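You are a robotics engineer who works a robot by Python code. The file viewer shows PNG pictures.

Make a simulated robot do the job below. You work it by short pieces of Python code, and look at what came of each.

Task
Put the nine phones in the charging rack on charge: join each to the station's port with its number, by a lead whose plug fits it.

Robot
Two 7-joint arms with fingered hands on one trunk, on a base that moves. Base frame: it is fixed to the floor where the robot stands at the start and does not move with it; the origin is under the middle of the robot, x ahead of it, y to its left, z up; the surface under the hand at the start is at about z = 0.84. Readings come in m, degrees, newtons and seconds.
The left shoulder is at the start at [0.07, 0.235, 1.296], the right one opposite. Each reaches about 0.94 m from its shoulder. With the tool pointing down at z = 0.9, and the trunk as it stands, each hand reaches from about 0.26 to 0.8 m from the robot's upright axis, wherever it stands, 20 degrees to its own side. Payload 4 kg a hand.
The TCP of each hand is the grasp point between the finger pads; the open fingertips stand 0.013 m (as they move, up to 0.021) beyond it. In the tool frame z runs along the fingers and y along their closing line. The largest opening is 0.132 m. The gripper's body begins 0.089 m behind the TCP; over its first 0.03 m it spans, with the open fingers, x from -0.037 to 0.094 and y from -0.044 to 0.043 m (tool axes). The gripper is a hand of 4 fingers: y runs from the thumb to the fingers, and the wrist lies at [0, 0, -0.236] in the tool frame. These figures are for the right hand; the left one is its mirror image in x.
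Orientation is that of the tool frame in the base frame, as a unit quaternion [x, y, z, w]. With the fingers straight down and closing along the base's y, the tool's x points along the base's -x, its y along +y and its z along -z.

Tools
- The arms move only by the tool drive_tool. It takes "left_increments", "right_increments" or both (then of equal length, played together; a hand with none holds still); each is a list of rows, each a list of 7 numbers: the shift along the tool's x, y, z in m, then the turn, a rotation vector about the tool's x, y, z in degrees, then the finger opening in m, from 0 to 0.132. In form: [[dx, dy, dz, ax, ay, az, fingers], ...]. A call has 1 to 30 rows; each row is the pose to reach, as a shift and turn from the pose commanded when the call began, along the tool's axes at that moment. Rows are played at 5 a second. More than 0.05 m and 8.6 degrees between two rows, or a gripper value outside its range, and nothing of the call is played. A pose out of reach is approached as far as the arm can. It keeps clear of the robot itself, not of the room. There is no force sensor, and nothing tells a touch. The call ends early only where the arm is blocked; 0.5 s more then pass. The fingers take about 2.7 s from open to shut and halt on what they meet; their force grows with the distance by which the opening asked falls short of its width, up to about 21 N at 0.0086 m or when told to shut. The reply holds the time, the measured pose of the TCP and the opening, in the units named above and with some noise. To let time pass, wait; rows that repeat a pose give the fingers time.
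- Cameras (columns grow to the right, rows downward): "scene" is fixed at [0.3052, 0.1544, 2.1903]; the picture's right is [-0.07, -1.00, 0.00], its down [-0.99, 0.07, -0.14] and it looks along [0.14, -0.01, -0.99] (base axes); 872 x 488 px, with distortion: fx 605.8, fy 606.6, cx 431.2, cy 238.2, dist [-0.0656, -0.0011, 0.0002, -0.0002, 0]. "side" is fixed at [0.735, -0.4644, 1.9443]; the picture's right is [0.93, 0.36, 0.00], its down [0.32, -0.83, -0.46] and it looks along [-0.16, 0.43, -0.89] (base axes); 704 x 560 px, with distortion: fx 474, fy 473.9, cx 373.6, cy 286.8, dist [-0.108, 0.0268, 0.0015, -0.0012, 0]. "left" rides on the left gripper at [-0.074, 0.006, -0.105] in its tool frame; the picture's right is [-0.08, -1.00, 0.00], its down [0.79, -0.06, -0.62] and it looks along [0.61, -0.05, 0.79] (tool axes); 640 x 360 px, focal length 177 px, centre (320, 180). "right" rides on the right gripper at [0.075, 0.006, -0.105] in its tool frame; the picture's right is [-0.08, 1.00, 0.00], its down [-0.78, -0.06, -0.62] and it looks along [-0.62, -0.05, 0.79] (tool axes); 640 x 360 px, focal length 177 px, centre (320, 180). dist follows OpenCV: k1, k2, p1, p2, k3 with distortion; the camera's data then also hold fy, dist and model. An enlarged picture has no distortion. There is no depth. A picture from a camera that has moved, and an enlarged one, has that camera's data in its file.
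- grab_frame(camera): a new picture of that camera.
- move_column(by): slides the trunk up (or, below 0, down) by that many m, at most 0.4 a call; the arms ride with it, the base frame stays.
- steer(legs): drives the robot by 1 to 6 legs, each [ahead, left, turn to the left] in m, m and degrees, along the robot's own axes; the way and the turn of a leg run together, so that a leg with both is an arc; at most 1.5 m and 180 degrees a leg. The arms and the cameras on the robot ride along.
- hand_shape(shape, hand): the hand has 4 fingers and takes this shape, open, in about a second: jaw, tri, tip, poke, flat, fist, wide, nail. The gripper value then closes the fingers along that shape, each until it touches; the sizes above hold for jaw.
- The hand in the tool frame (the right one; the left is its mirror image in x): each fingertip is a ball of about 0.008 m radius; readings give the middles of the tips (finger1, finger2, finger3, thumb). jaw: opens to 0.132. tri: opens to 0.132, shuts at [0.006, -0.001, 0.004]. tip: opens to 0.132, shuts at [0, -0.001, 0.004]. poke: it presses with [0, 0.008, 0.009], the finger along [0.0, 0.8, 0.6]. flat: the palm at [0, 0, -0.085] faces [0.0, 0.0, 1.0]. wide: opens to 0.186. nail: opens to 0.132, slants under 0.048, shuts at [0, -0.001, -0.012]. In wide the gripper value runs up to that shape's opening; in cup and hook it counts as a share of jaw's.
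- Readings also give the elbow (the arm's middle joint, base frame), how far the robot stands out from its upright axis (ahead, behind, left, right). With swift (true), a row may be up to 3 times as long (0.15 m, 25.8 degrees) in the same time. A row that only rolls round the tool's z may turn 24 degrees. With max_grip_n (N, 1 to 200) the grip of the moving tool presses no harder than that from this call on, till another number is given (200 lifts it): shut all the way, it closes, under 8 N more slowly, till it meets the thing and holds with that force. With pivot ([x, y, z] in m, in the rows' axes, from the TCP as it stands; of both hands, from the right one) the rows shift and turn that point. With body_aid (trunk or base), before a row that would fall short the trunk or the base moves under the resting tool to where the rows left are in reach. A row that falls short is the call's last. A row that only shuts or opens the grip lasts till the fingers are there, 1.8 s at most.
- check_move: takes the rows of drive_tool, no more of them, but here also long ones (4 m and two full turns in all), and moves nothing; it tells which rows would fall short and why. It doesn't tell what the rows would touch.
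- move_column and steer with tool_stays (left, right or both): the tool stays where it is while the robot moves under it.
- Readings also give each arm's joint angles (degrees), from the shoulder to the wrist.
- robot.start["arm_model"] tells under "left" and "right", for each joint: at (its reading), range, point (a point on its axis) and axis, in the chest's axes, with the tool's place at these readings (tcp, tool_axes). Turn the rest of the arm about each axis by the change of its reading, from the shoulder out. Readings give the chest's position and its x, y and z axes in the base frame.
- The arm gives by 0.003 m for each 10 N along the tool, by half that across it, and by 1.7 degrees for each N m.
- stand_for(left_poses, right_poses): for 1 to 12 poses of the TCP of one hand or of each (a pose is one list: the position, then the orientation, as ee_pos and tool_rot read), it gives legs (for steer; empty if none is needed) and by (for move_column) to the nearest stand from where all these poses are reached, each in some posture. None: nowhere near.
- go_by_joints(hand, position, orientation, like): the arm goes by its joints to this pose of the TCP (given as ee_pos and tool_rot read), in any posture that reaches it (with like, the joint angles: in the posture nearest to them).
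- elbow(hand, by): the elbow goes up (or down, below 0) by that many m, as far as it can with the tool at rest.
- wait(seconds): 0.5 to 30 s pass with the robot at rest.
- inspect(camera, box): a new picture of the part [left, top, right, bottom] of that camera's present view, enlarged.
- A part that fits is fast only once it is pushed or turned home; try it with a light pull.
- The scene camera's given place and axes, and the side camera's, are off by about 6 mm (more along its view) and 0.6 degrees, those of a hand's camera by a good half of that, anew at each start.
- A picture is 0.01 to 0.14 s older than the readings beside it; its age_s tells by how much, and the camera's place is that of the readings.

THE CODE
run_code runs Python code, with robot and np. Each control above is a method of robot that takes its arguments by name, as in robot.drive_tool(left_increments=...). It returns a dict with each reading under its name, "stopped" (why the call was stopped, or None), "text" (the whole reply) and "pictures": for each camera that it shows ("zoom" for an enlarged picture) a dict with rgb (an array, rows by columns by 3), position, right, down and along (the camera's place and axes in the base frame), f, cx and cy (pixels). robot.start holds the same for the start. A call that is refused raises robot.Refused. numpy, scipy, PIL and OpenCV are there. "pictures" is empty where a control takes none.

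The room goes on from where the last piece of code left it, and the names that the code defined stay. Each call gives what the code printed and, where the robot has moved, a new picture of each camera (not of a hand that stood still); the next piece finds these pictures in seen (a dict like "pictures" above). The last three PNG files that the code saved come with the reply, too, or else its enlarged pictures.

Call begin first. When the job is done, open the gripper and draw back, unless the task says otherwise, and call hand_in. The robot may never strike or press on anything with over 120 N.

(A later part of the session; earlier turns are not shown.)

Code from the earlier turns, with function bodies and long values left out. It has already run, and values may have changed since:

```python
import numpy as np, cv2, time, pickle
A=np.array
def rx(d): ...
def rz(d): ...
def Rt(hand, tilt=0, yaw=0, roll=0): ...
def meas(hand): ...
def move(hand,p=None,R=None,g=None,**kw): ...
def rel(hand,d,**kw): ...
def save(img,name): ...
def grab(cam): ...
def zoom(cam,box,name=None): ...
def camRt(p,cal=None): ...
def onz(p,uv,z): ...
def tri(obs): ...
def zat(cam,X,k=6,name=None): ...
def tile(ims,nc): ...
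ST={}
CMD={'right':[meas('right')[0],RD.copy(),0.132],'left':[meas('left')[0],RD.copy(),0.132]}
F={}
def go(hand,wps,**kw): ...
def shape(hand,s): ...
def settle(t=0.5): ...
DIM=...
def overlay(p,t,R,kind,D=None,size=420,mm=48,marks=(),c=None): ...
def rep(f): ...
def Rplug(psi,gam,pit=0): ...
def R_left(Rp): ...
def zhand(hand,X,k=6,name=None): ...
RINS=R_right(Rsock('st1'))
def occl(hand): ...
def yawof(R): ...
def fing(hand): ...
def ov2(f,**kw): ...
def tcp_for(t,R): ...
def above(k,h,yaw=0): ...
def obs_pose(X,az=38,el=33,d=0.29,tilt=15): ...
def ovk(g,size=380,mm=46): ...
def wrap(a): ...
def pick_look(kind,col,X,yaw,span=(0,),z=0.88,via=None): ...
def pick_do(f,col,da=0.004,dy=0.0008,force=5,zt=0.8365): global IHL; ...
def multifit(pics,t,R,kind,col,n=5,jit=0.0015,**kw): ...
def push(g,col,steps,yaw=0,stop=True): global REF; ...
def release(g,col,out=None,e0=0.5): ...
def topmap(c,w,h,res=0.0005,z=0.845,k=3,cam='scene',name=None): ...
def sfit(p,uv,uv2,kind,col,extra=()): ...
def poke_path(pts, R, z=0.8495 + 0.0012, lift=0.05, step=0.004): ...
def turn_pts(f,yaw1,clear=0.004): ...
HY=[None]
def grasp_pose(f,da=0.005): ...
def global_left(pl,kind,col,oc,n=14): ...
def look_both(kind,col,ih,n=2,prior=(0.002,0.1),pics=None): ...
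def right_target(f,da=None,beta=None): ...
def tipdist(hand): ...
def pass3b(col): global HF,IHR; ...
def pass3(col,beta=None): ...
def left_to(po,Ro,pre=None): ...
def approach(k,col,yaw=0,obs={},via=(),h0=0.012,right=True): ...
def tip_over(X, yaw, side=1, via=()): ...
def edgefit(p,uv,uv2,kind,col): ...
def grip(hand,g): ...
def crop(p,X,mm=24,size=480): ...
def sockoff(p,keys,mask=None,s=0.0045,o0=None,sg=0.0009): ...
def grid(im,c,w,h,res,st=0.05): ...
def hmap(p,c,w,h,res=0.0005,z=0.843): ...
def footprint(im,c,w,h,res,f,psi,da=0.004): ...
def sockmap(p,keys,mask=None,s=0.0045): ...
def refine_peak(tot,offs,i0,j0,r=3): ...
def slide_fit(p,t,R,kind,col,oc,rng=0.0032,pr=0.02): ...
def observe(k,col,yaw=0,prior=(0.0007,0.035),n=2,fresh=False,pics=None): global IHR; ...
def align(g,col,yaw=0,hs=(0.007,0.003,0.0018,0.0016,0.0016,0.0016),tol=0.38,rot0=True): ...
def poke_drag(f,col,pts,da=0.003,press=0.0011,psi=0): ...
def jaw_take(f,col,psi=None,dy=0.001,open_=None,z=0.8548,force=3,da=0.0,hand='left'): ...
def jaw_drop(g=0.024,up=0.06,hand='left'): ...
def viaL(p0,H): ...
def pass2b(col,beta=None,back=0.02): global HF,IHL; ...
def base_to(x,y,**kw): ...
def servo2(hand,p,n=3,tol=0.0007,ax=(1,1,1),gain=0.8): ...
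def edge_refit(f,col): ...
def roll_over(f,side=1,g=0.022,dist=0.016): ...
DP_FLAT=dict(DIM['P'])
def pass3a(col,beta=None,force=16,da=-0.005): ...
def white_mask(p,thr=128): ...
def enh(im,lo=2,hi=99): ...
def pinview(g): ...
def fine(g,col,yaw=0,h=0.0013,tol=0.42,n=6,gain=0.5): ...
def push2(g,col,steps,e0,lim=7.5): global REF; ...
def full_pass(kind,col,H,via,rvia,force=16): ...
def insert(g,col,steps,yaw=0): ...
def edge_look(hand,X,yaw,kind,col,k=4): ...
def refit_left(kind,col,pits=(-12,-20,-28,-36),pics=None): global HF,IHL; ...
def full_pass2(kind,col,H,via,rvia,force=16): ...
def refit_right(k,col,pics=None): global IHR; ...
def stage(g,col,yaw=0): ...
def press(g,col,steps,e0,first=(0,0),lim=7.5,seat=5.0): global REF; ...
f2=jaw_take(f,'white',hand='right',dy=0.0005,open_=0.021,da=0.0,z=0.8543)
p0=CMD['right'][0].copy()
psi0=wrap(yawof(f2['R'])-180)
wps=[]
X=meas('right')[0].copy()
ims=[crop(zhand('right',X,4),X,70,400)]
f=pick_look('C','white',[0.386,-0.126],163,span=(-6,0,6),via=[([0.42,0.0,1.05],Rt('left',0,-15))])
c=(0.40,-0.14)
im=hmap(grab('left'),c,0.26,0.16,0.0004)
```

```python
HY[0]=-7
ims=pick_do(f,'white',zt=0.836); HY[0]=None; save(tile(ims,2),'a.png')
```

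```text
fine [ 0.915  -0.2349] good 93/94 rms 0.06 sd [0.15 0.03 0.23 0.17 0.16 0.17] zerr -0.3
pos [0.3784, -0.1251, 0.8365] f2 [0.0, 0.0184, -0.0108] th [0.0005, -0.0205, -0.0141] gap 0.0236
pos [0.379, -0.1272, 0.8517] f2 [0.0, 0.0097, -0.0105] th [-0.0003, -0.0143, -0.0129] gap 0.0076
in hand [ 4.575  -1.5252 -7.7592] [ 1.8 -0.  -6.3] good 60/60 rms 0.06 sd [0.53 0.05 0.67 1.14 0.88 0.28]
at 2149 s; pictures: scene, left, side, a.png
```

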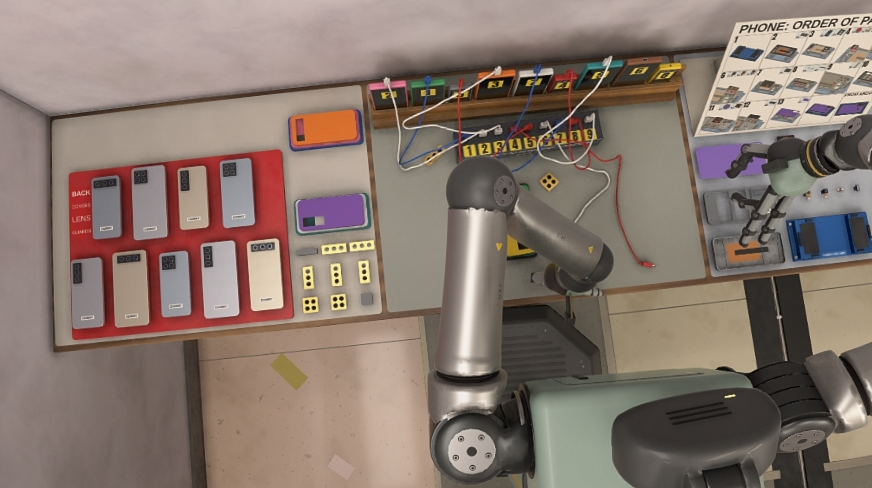

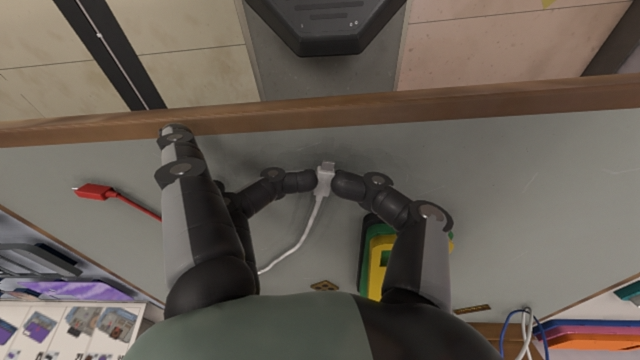

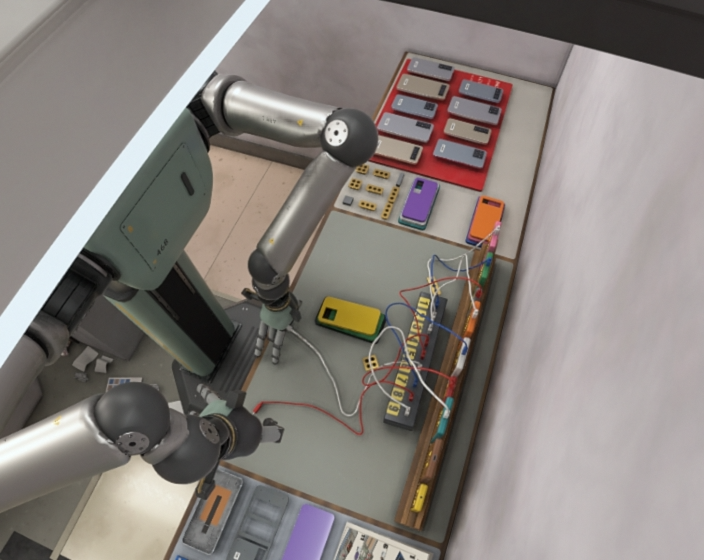

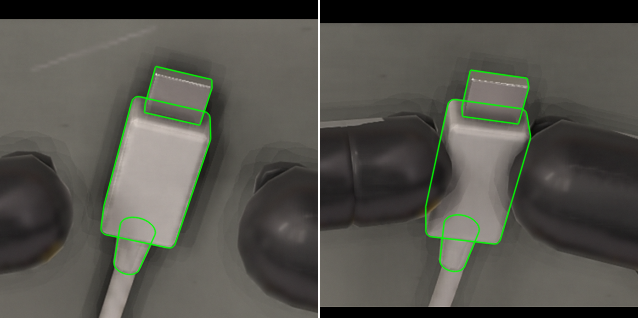

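```python
go('left',[([0.42,-0.135,0.98],Rt('left',0,-18))],step=0.014)
base_to(0.088,-0.265); print(ST['r']['chest axes'][2],fing('left'))
H=A([0.60,-0.22,1.17])
via=[([0.51,-0.25,1.08],Rt('left',0,-70)),(H+[-0.02,0.0,-0.02],R_left(Rplug(70,30,15)))]
ims,okp=full_pass2('C','white',H,via,[(H+[-0.04,-0.23,0.05],RINS)],force=16); print(okp); save(tile(ims,2),'a.png')
```

```text
base [ 0.0909 -0.2614 -0.4   ] 0
[0.0057, 0.0004, 1.0] pos [0.4405, -0.2806, 0.9796] f2 [0.0, 0.0105, -0.0105] th [-0.0003, -0.0143, -0.0129] gap 0.0076
pos [0.6005, -0.222, 1.1686] f2 [0.0, 0.0105, -0.0105] th [-0.0003, -0.0143, -0.0129] gap 0.0075
good 76/114 rms 0.09 sd [0.58 0.73 0.7  0.58 0.32 0.58] [ 8.27   -3.0059 -2.2362] [  7.6 -11.4  -8.8] [-0.5228  0.9423  0.429 ]
good 74/124 rms 0.09 sd [0.6  0.76 0.65 0.79 0.48 0.32] [ 5.416 -1.653 -4.543] [ 2.  -9.6 -4.9] [ 0.021  -0.2796  0.671 ]
to go [-0.2111 -0.0207 23.8555] [-4.125  -3.5487 -3.8332]
good 74/123 rms 0.09 sd [0.6  0.74 0.64 0.76 0.44 0.31] [ 4.8508 -1.5634 -5.247 ] [  1.3 -10.2  -4.7]
to go [-0.6348 -0.0457 24.4776] [-3.7314 -3.8012 -4.6475]
good 82/117 rms 0.09 sd [0.61 0.69 0.66 0.7  0.34 0.25] [ 4.8607 -1.3889 -5.1471] [ -0.1 -10.4  -3.8] [-0.4187 -0.6038  0.426 ]
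to go [-0.6743 -0.0789 19.2821] [-0.3041 -0.9053 -1.3434]
left over [0.1752 1.1402 0.2674]
pos [0.5948, -0.2302, 1.1795] f2 [0.0007, 0.0084, 0.0049] th [0.0003, -0.0121, 0.0028] gap 0.0046
pos [0.5949, -0.2311, 1.1802] f2 [0.0007, 0.0084, 0.0049] th [0.0004, -0.0109, 0.003] gap 0.0046
right holds good 94/133 rms 0.09 sd [0.72 0.92 0.82 0.88 0.29 0.3 ] [ 1.3944 -1.6961  9.6603] [ 6.  -2.2 -0.5]
True
at 2174 s; pictures: scene, right, left, side, a.png
```

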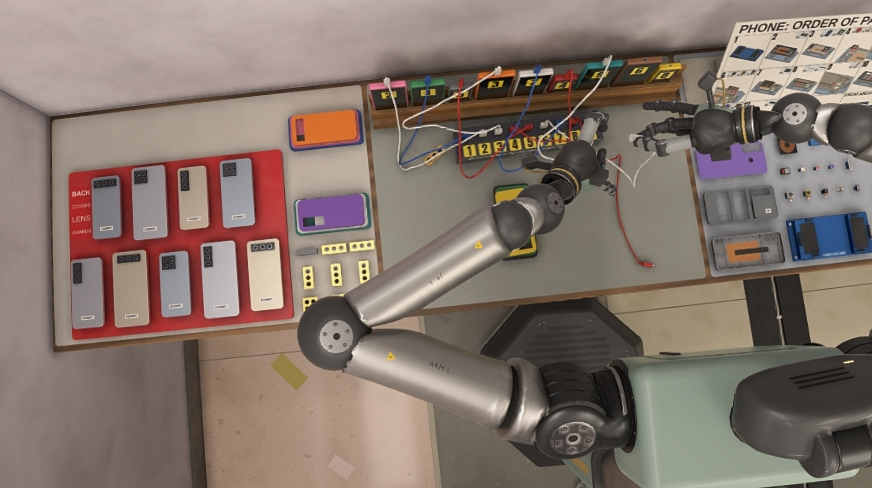

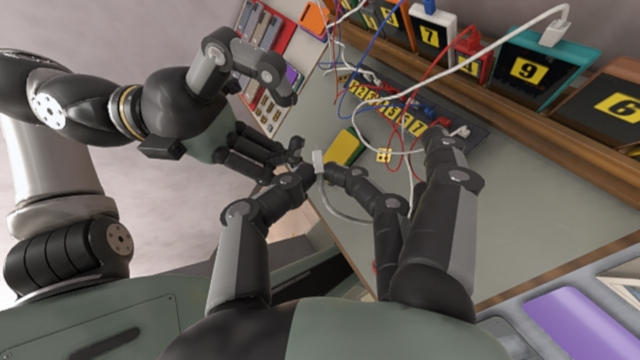

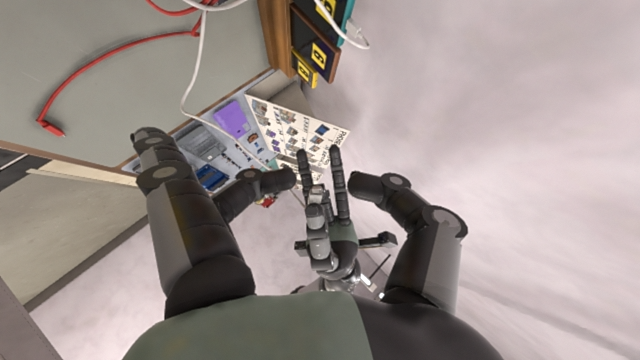

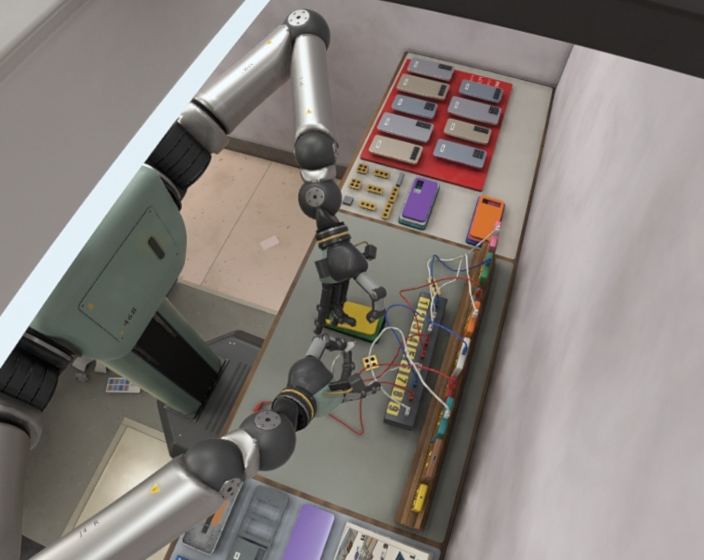

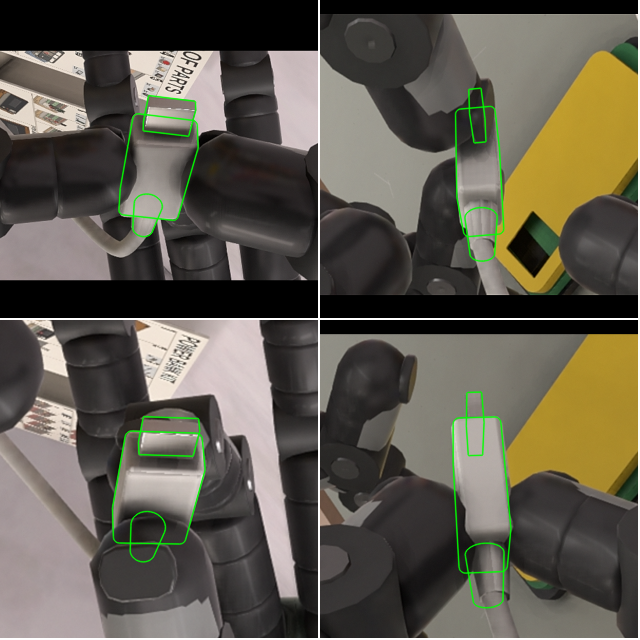

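```python
go('left',[(CMD['left'][0]+[-0.01,0.03,0],None,0.06)])
pl=grab('left'); pc_=grab('scene'); ps=grab('side')
save(zoom('scene',[640,0,872,150])['rgb'],'a.png'); save(zoom('left',[220,70,400,190])['rgb'],'b.png')
```

```text
at 2175 s; pictures: scene, left, side, a.png, b.png
```

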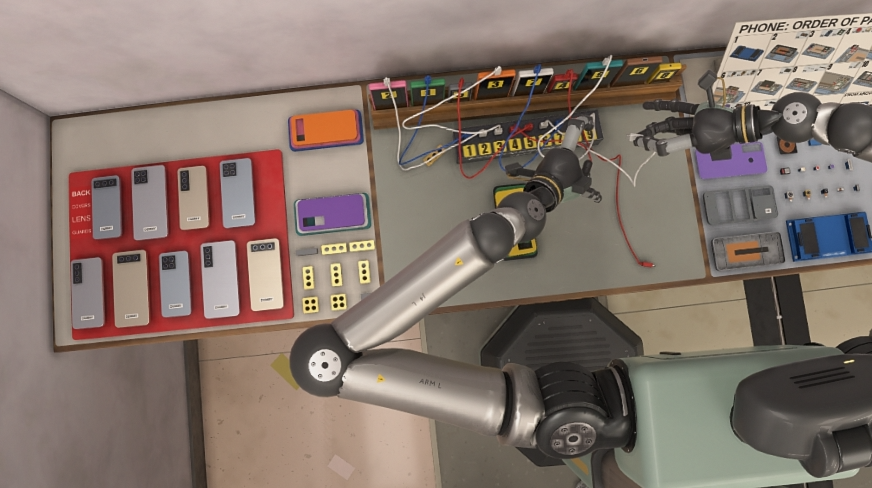

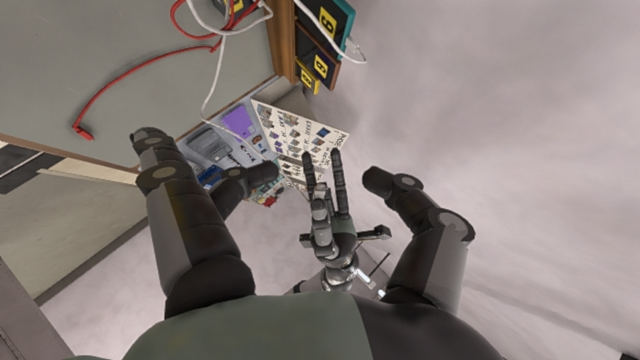

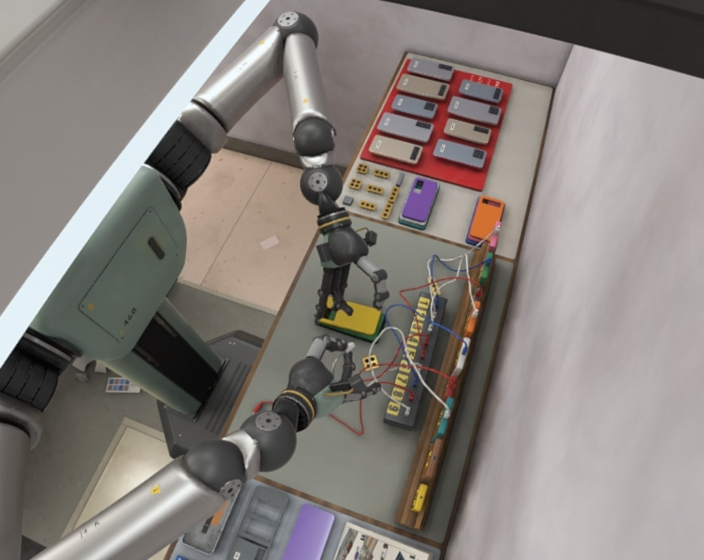

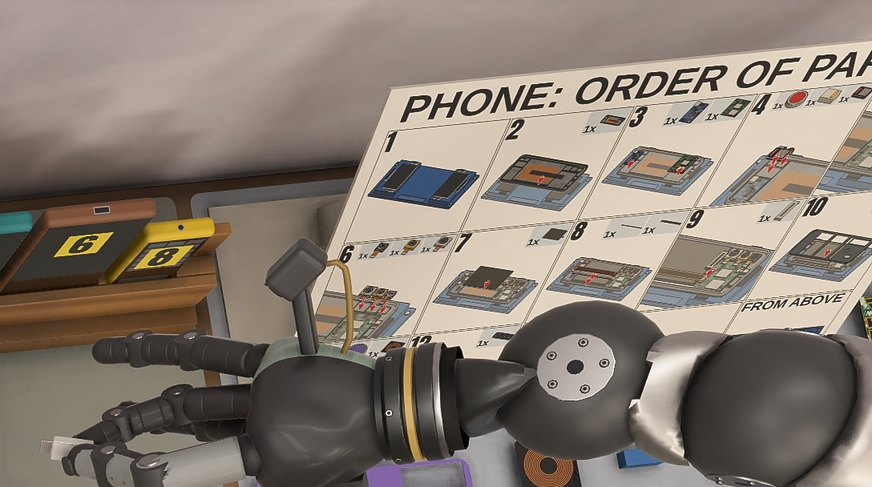

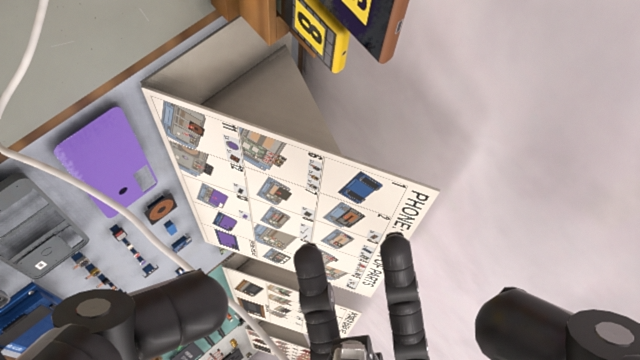

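```python
zl=zoom('left',[220,70,400,190]); zs=zoom('scene',[640,0,872,150])
print(zl['rgb'].shape,zs['rgb'].shape)
PT=tri([(zs,(391,88)),(zl,(440,190))]); print('top',PT)
print('bottom',onz(zl,(142,87),0.845),onz(pc_,(695,135),0.845))
print('top right',tri([(pc_,(872,14)),(zl,(440,190))])[0], onz(pc_,(872,14),PT[0][2]))
```

```text
(360, 640, 3) (487, 872, 3)
top (array([ 0.8389, -0.4755,  1.1044]), [0.13, 0.13])
bottom [ 0.6879 -0.4808  0.845 ] [ 0.6918 -0.4836  0.845 ]
top right [ 0.9246 -0.7554  1.0694] [ 0.8461 -0.765   1.1044]
at 2175 s; pictures: 3079_zoom.png, 3080_zoom.png
```

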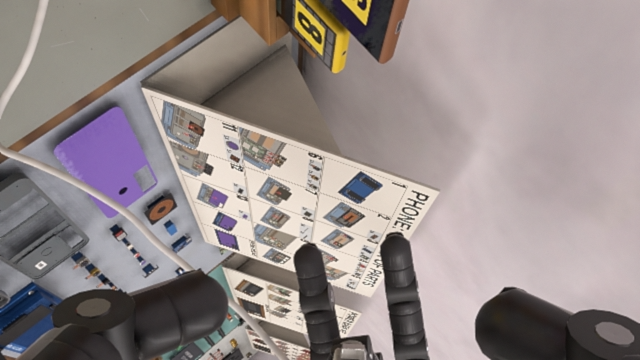

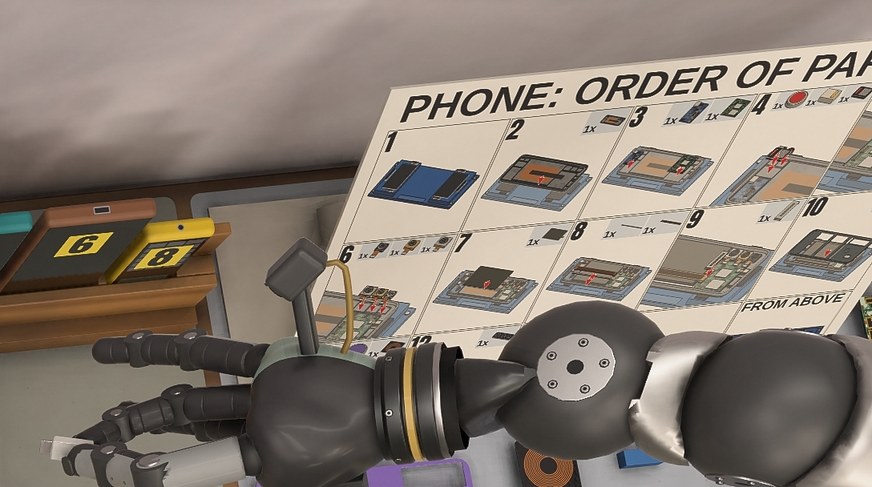

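```python
base_to(0.105,-0.275,tool_stays='right'); print(ST['r']['chest axes'][2])
k='ph6'; pt,Rtg=tcp_for(*above(k,0.03,0)); print(pt)
go('right',[([0.67,-0.30,1.17],Rtg),([pt[0]-0.03,pt[1],1.13],Rtg),(pt+[0,0,0.02],Rtg),(pt,Rtg)],step=0.014,astep=5); print(fing('right'))
po,Ro=obs_pose(F[k]+[0,0,0.015],az=42,el=34,d=0.32,tilt=20); print(po)
left_to(po,Ro); rel('right',[0,0,-0.018],step=0.009); settle()
f=refit_right(k,'white'); g=observe(k,'white',0,prior=(0.002,0.1),n=3); save(tile(ovk(g,size=400,mm=50),2),'a.png')
```

```text
base [ 0.1053 -0.2774 -0.3   ] 0
[0.0001, 0.0037, 1.0]
[ 0.8044 -0.3188  1.0827]
pos [0.8047, -0.3196, 1.0806] f2 [0.0007, 0.0084, 0.0049] th [0.0004, -0.0109, 0.003] gap 0.0046
[ 0.6907 -0.2051  1.1462]
[(113, 170), (112, 170), (110, 168), (109, 167), (110, 169), (73, 167), (62, 163), (58, 162), (52, 162), (29, 165), (28, 165), (23, 169)]
[ 1.6108 -1.6081  9.459 ] [ 3.5 -4.7 -0.6]
ph6 h 10.37 w -0.44 n 3.85 | ang [-2.7 -2.6  0.5] | 107/168 ray 0.05 sock [0.57 0.82] off [1.5 0. ] [-1.2 -0.9] | ih [ 1.5 -1.6  9.8] [ 3.5 -4.7 -0.4] | err [ 2.2  0.3 -1. ]
at 2191 s; pictures: scene, right, left, side, a.png
```

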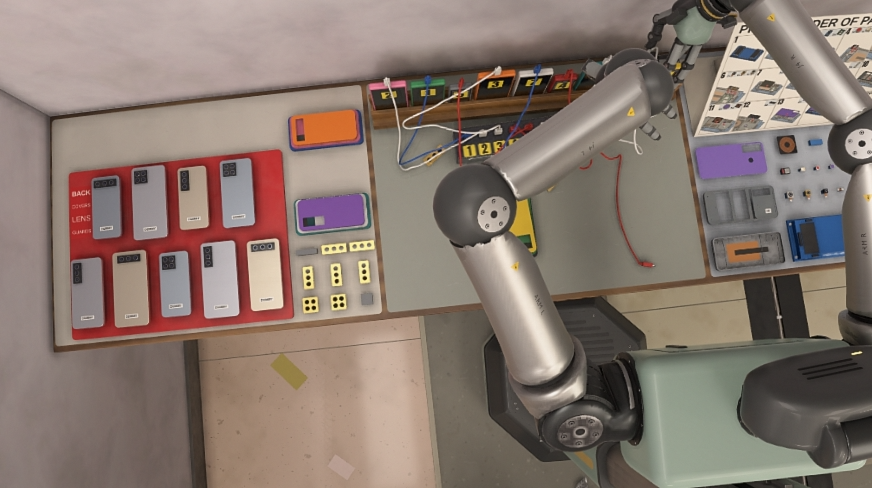

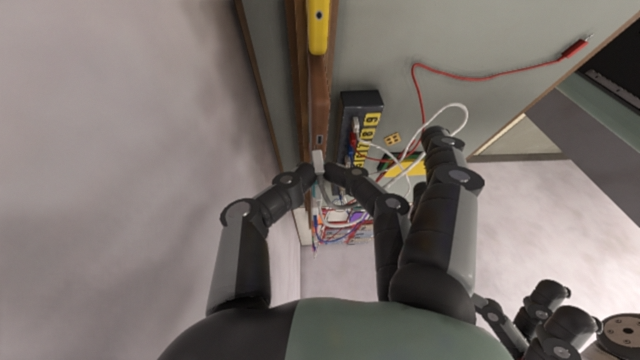

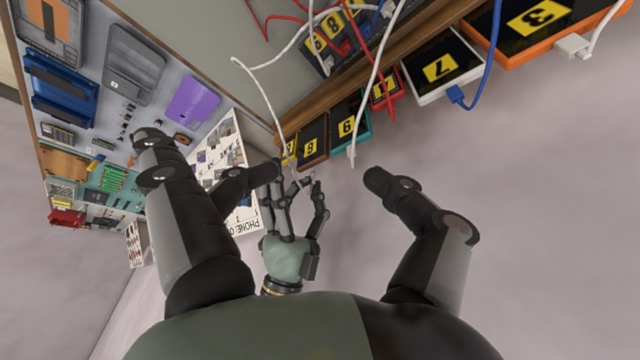

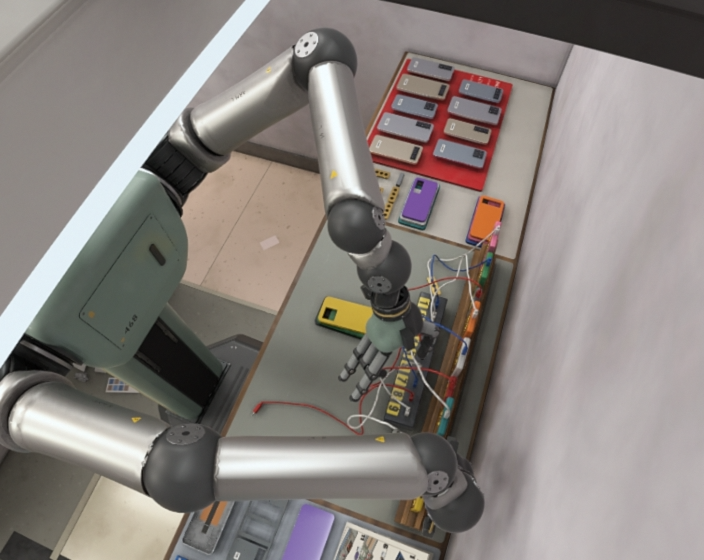

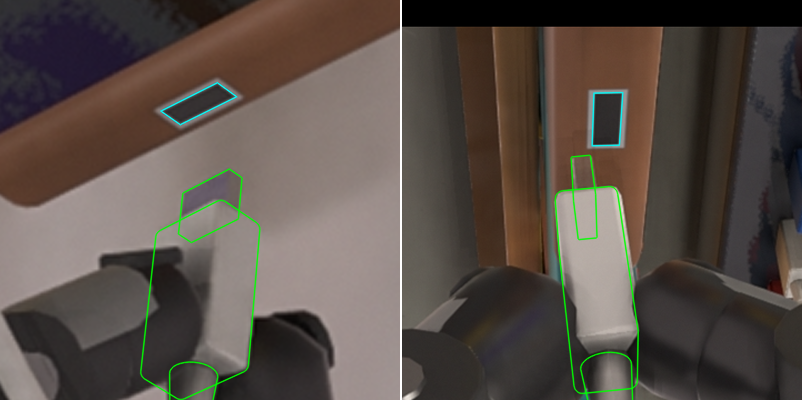

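```python
g,okk,ims=stage(g,'white')
```

```text
ph6 h 8.20 w -1.00 n 0.60 | ang [-0.7 -0.8 -0.8] | 121/169 ray 0.17 sock [0.57 0.59] off [1.5 0.2] [-2.3  0.2] | ih [ 1.4 -1.6  9.7] [ 3.3 -4.9 -0.7] | err [ 0.9 -1.9  0.3]
ph6 h 4.23 w 0.29 n 0.82 | ang [ 0.8 -0.  -0.2] | 110/170 ray 0.16 sock [0.55 0.55] off [1.5 0.1] [-0.3  0.3] | ih [ 1.5 -1.6  9.7] [ 3.3 -4.8 -0.7] | err [ 1.8 -0.3 -1.4]
ph6 h 2.29 w 0.84 n 0.63 | ang [-0.3 -0.8 -0.6] | 109/169 ray 0.20 sock [0.39 0.49] off [1.6 0. ] [-0.5  0.3] | ih [ 1.4 -1.7  9.8] [ 3.3 -4.9 -0.7] | err [ 2.4  0.2 -1.7]
ph6 h 1.89 w 0.10 n -0.01 | ang [-0.  -0.5 -0.5] | 117/170 ray 0.13 sock [0.35 0.3 ] off [ 1.7 -0.1] [-1.2  0.5] | ih [ 1.5 -1.6  9.7] [ 3.3 -4.9 -0.8] | err [ 2.4  0.6 -1.3]
True
at 2195 s; pictures: scene, right, side, a.png, b.png
```

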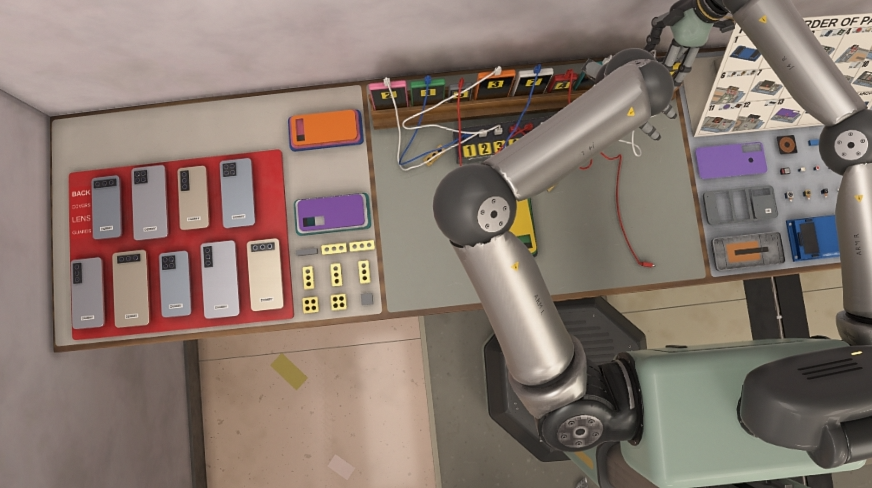

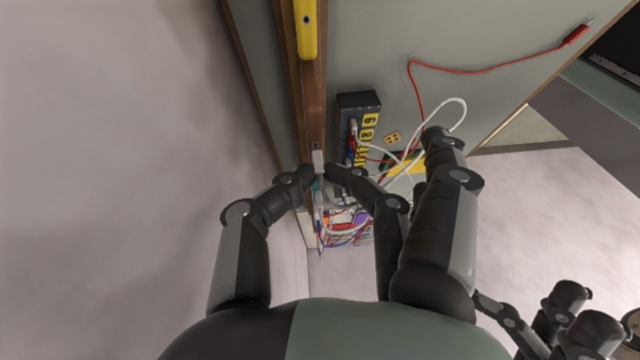

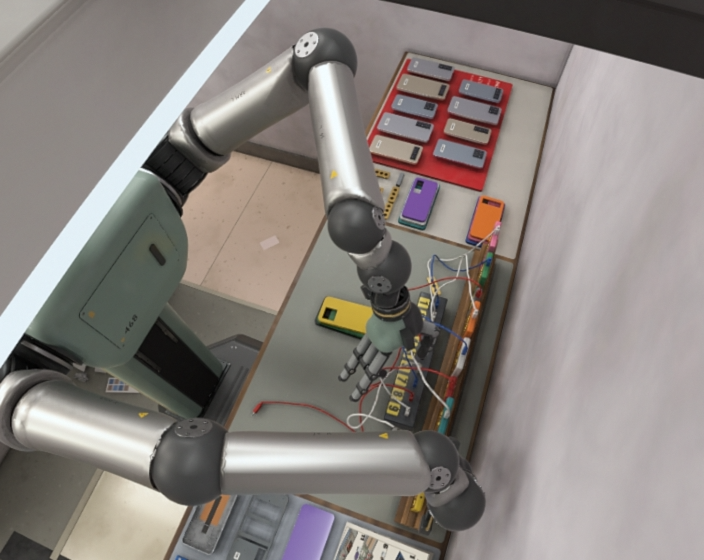

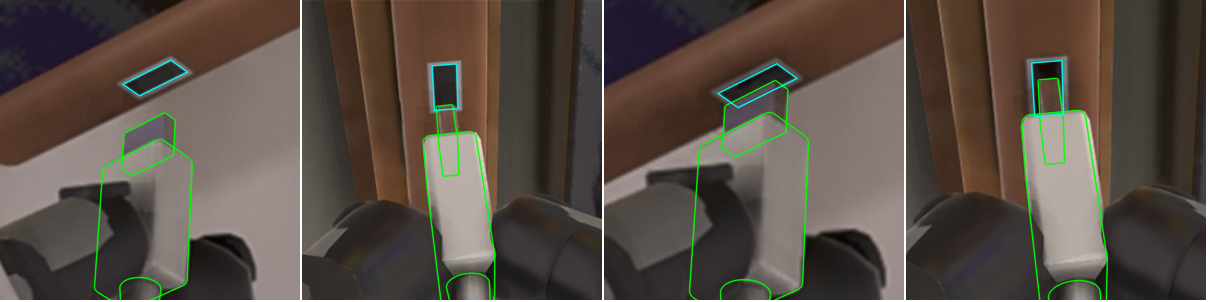

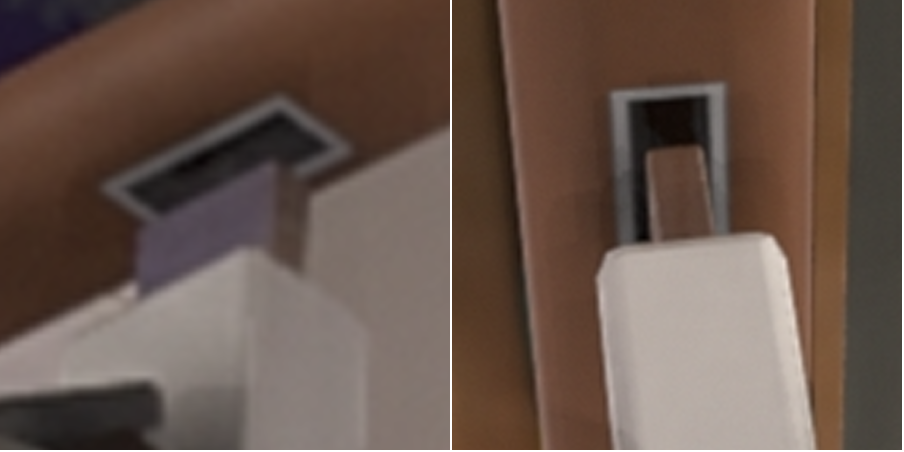

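```python
e0=-1.2; f=press(g,'white',[0.003,0.0025,0.002,0.002,0.0015,0.0015,0.0015,0.001,0.001,0.001],e0,first=(0.0001,0),seat=5.8)
```

```text
ph6 depth 0.74 of 6.5 miss 0.64 ang [-0.3 -1.4  0.3] 45/63 | cmd z 1.0532 err [0.7 0.2 0.5] gap 0.0046
ph6 depth 2.25 of 6.5 miss 0.73 ang [-0.2 -1.6  1. ] 44/63 | cmd z 1.0507 err [0.9 0.5 0.9] gap 0.0047
ph6 depth 2.41 of 6.5 miss 0.46 ang [-0.2 -1.8  1.5] 46/69 | cmd z 1.0487 err [ 1.5 -0.2  2.3] gap 0.0047
ph6 depth 2.93 of 6.5 miss 0.38 ang [-0.3 -1.9  0.9] 47/69 | cmd z 1.0467 err [ 2.6 -1.   3.8] gap 0.0045
ph6 depth 3.90 of 6.5 miss 0.08 ang [ 0.  -1.4 -0.3] 41/69 | cmd z 1.0452 err [ 2.9 -1.   3.2] gap 0.0046
ph6 depth 6.56 of 6.5 miss 0.45 ang [-0.3 -1.8  0.9] 51/69 | cmd z 1.0437 err [2.2 0.6 2.6] gap 0.0046
ph6 depth 7.64 of 6.5 miss 0.08 ang [-0.5 -1.3 -0.4] 43/69 | cmd z 1.0422 err [2.5 0.1 3.7] gap 0.0046
ph6 depth 8.03 of 6.5 miss 0.13 ang [-0.6 -1.5  0.1] 45/68 | cmd z 1.0412 err [ 3.7 -0.1  2.7] gap 0.0047
ph6 depth 7.63 of 6.5 miss 0.14 ang [-0.4 -1.5 -0.3] 43/67 | cmd z 1.0402 err [ 3.8 -0.4  3.5] gap 0.0047
ph6 depth 7.55 of 6.5 miss 0.02 ang [-0.4 -1.6  0.1] 41/67 | cmd z 1.0392 err [ 3.8 -0.4  4.5] gap 0.0047
at 2201 s; pictures: scene, right, side, a.png
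```

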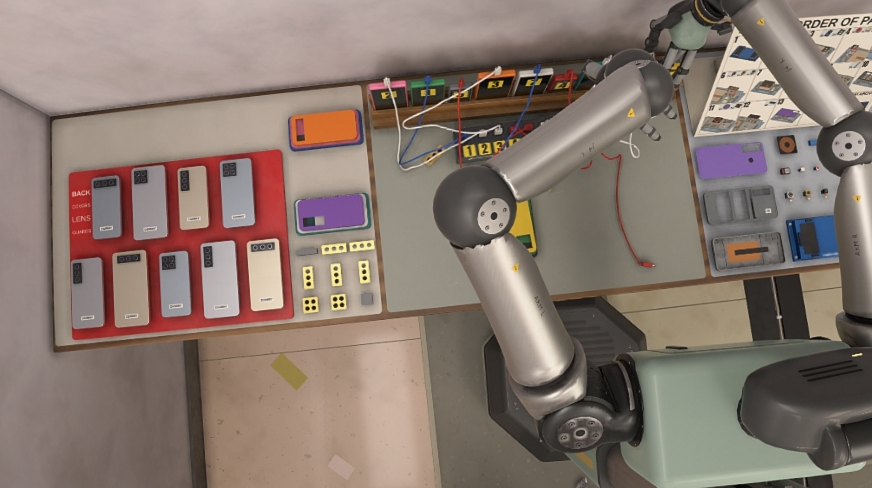

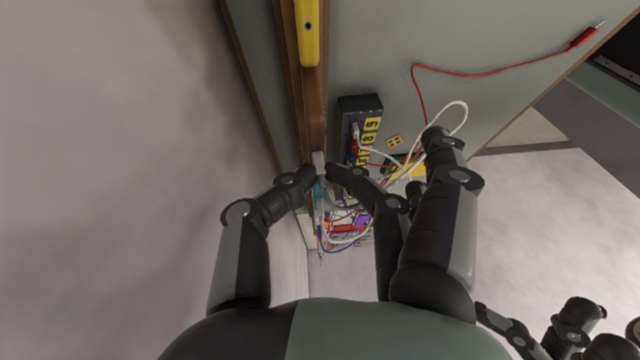

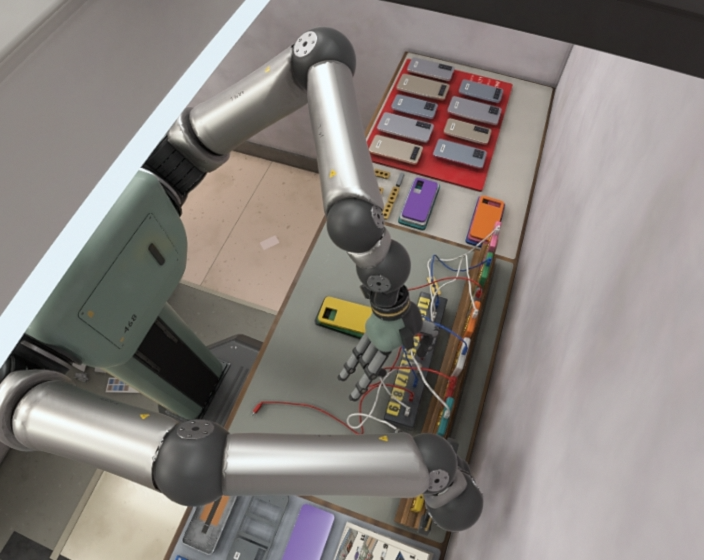

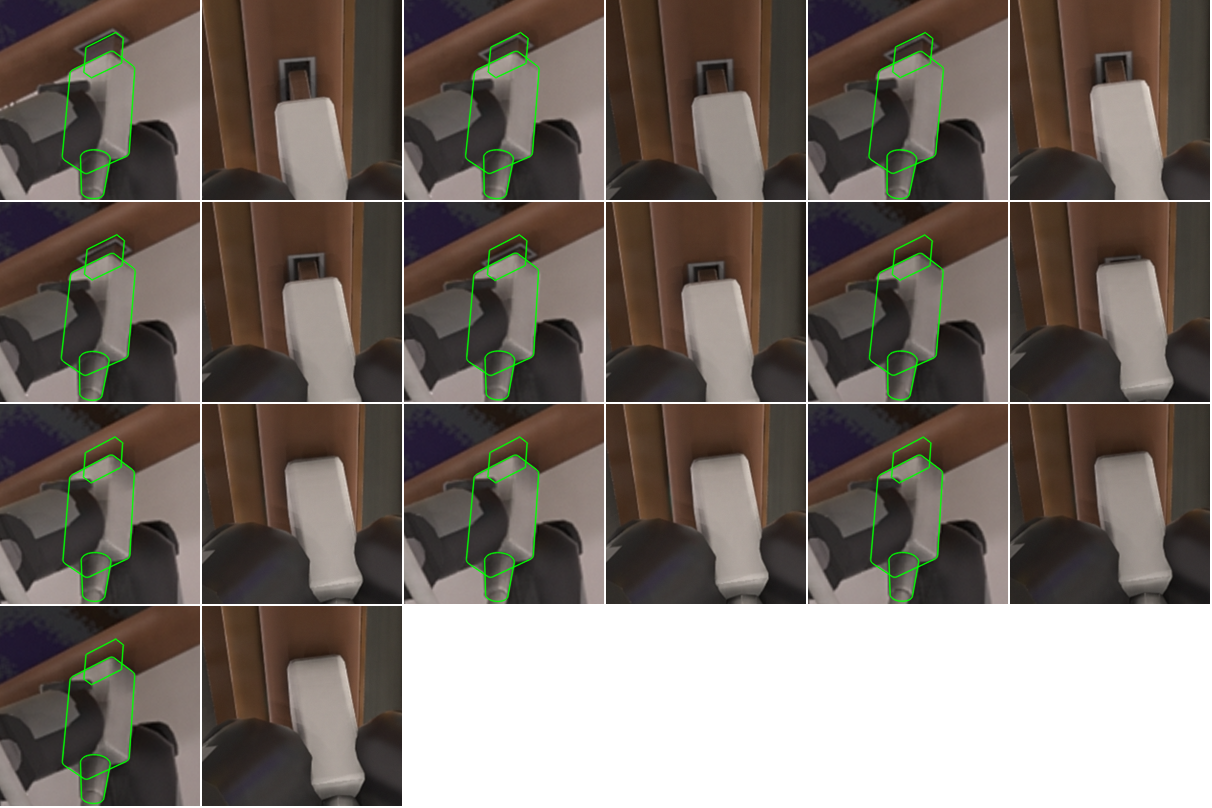

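```python
out=release(g,'white',e0=-1.0,out=[[0,-0.003,0.025],[-0.008,-0.012,0.085],[-0.06,-0.04,0.15]])
save(tile([ov2(f,size=300,mm=46)[0] for f in out],2),'c.png')
go('left',[([0.60,-0.10,1.19],Rt('left',10,-30)),([0.47,0.03,1.14],Rt('left',0,-20))])
go('right',[([0.56,-0.48,1.21],RINS)]); settle()
im,p=topmap((0.56,-0.24),0.46,0.46,res=0.00055,k=2.2,name='a.png')
zat('side',[0.62,-0.24,0.90],2.6,name='b.png')
```

```text
ph6 depth 7.38 of 6.5 miss 0.25 ang [-0.2 -1.7  0.2] 42/68 | cmd z 1.0450 err [ 3.9 -0.3 -0.7] gap 0.0047
ph6 depth 7.88 of 6.5 miss 0.44 ang [-0.5 -1.3 -0.1] 40/66 | cmd z 1.0462 err [ 2.4  0.9 -0.8] gap 0.0047
ph6 depth 7.55 of 6.5 miss 0.34 ang [-0.3  0.   0.4] 62/87 | cmd z 1.1942 err [ 2.   0.7 -1.5] gap 0.0275
at 2215 s; pictures: scene, right, left, side, c.png, a.png, b.png
```

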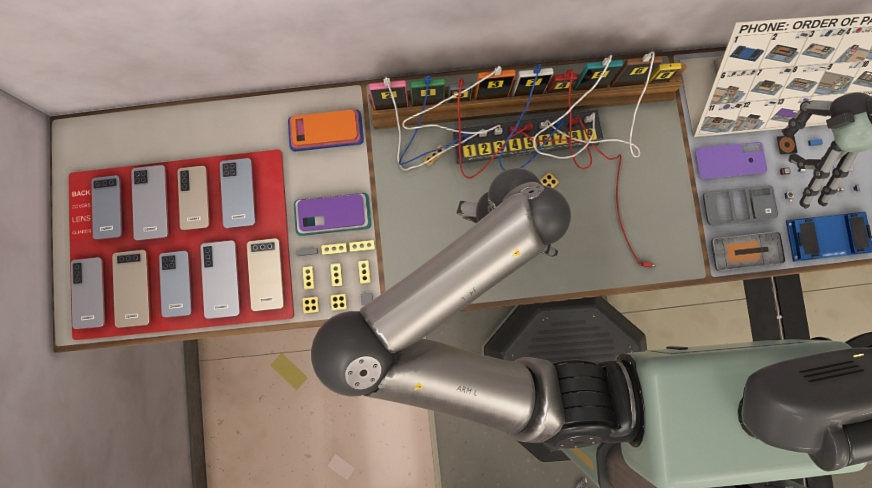

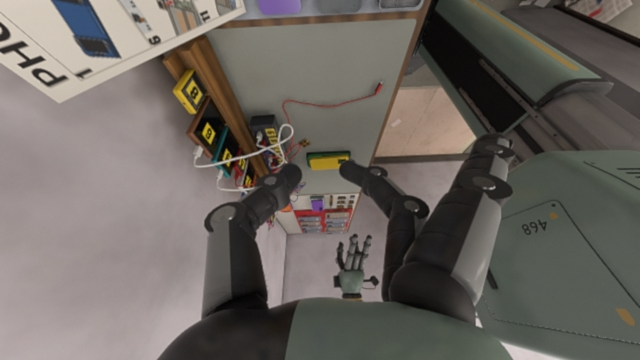

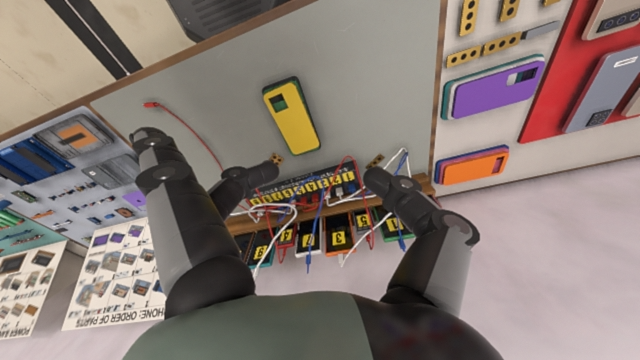

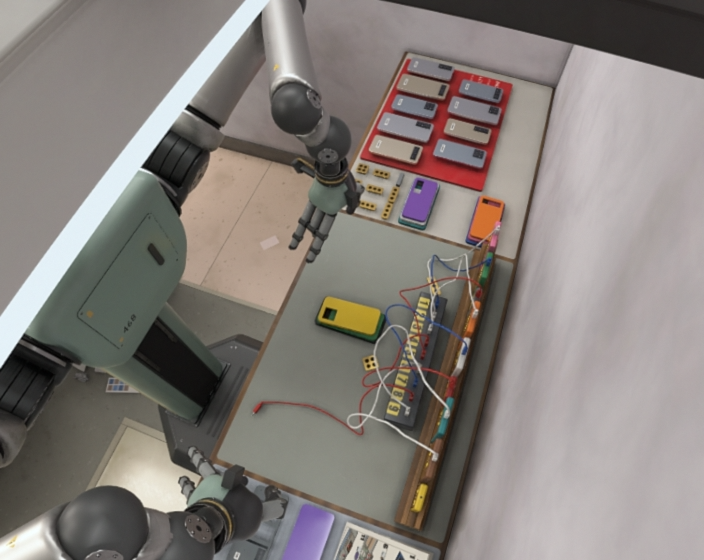

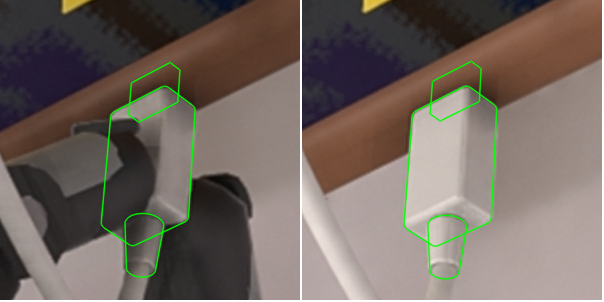

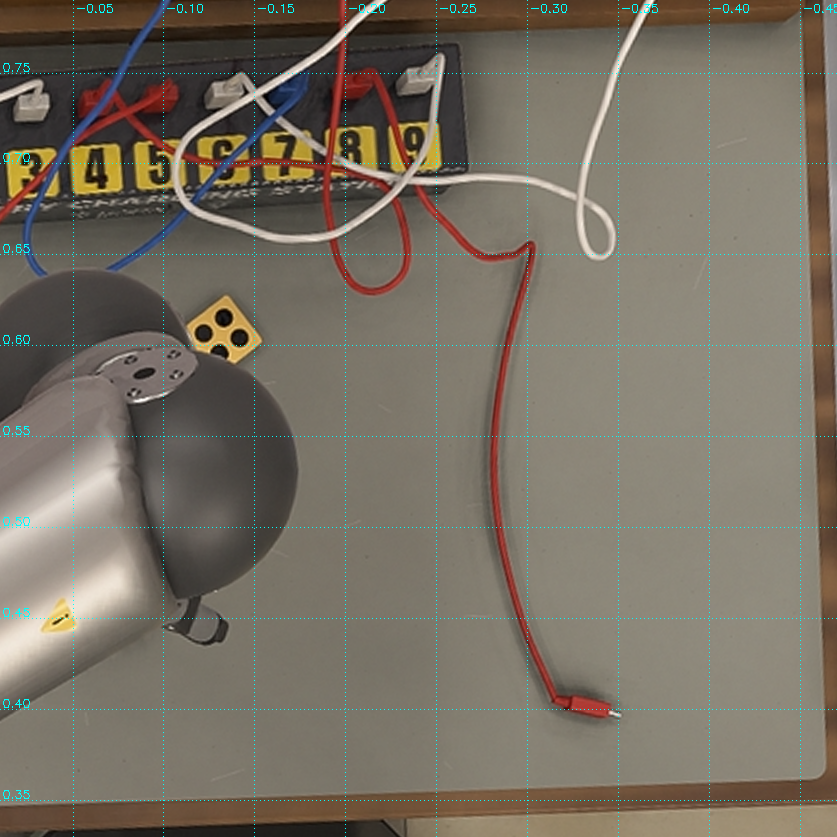

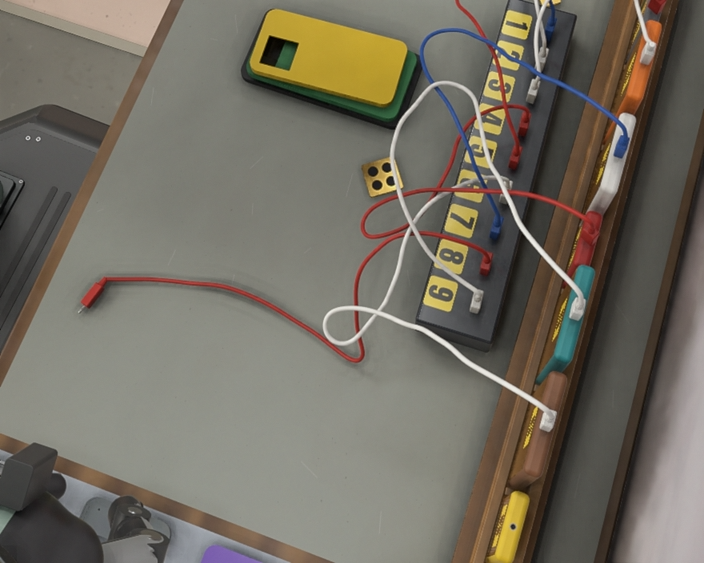

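```python
go('right',[([0.50,-0.46,1.16],RINS)])
base_to(0.08,-0.19); print(ST['r']['chest axes'][2])
X=A([0.402,-0.335,0.847]); Rg=Rt('right',0,77)
go('right',[([0.44,-0.35,1.05],Rg),([X[0],X[1],0.96],Rg,0.018),([X[0],X[1],0.89],Rg)],step=0.02); grip('right',0.018); settle()
DIM['P']=DP_FLAT; pl=zhand('right',X,4); res=[]
for r in(0,30,60,90,120,150):
    ff=multifit([pl],X,rz(-103)@rx(r),'P','red',n=3,prior=(0.003,0.12),occ=occl('right')); res.append(ff); print(r,rep(ff),ff['t'],ff['R'][:,2])
f=max(res,key=lambda f:f['good']/f['n']); c_=camRt(pl)[1]; f['t0']=c_+(f['t']-c_)*(0.847-c_[2])/(f['t'][2]-c_[2]); f['pics']=[pl]; print(f['t0'],yawof(f['R']))
save(tile([overlay(pl,f['t'],f['R'],'P',size=450),crop(pl,f['t'],60,450)],2),'a.png')
```

```text
base [ 0.0796 -0.191  -0.2   ] 0
[0.0036, 0.0024, 1.0]
0 good 46/101 rms 0.09 sd [0.25 1.04 1.92 1.55 1.96 0.33] [ 0.4032 -0.3258  0.8412] [0.047  0.1926 0.9802]
30 good 32/111 rms 0.05 sd [0.26 0.96 2.13 5.73 3.79 3.07] [ 0.4026 -0.3315  0.8449] [-0.6574  0.063   0.7509]
60 good 86/93 rms 0.07 sd [0.16 0.6  1.24 0.5  0.19 1.05] [ 0.4001 -0.3306  0.8469] [-0.9737  0.2275  0.0147]
90 good 86/92 rms 0.08 sd [0.13 0.44 0.95 0.62 0.21 0.97] [ 0.4    -0.3311  0.8478] [-0.9735  0.2285  0.0003]
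120 good 72/94 rms 0.09 sd [0.2  0.7  1.65 0.63 0.24 4.08] [ 0.4003 -0.3307  0.8464] [-0.9701  0.2376 -0.0489]
150 good 35/108 rms 0.05 sd [0.22 0.93 1.84 6.5  2.94 1.82] [ 0.4028 -0.331   0.8492] [-0.452   0.2418 -0.8586]
[ 0.4001 -0.3307  0.847 ] -103.20781290440563
at 2224 s; pictures: scene, right, left, side, a.png
```

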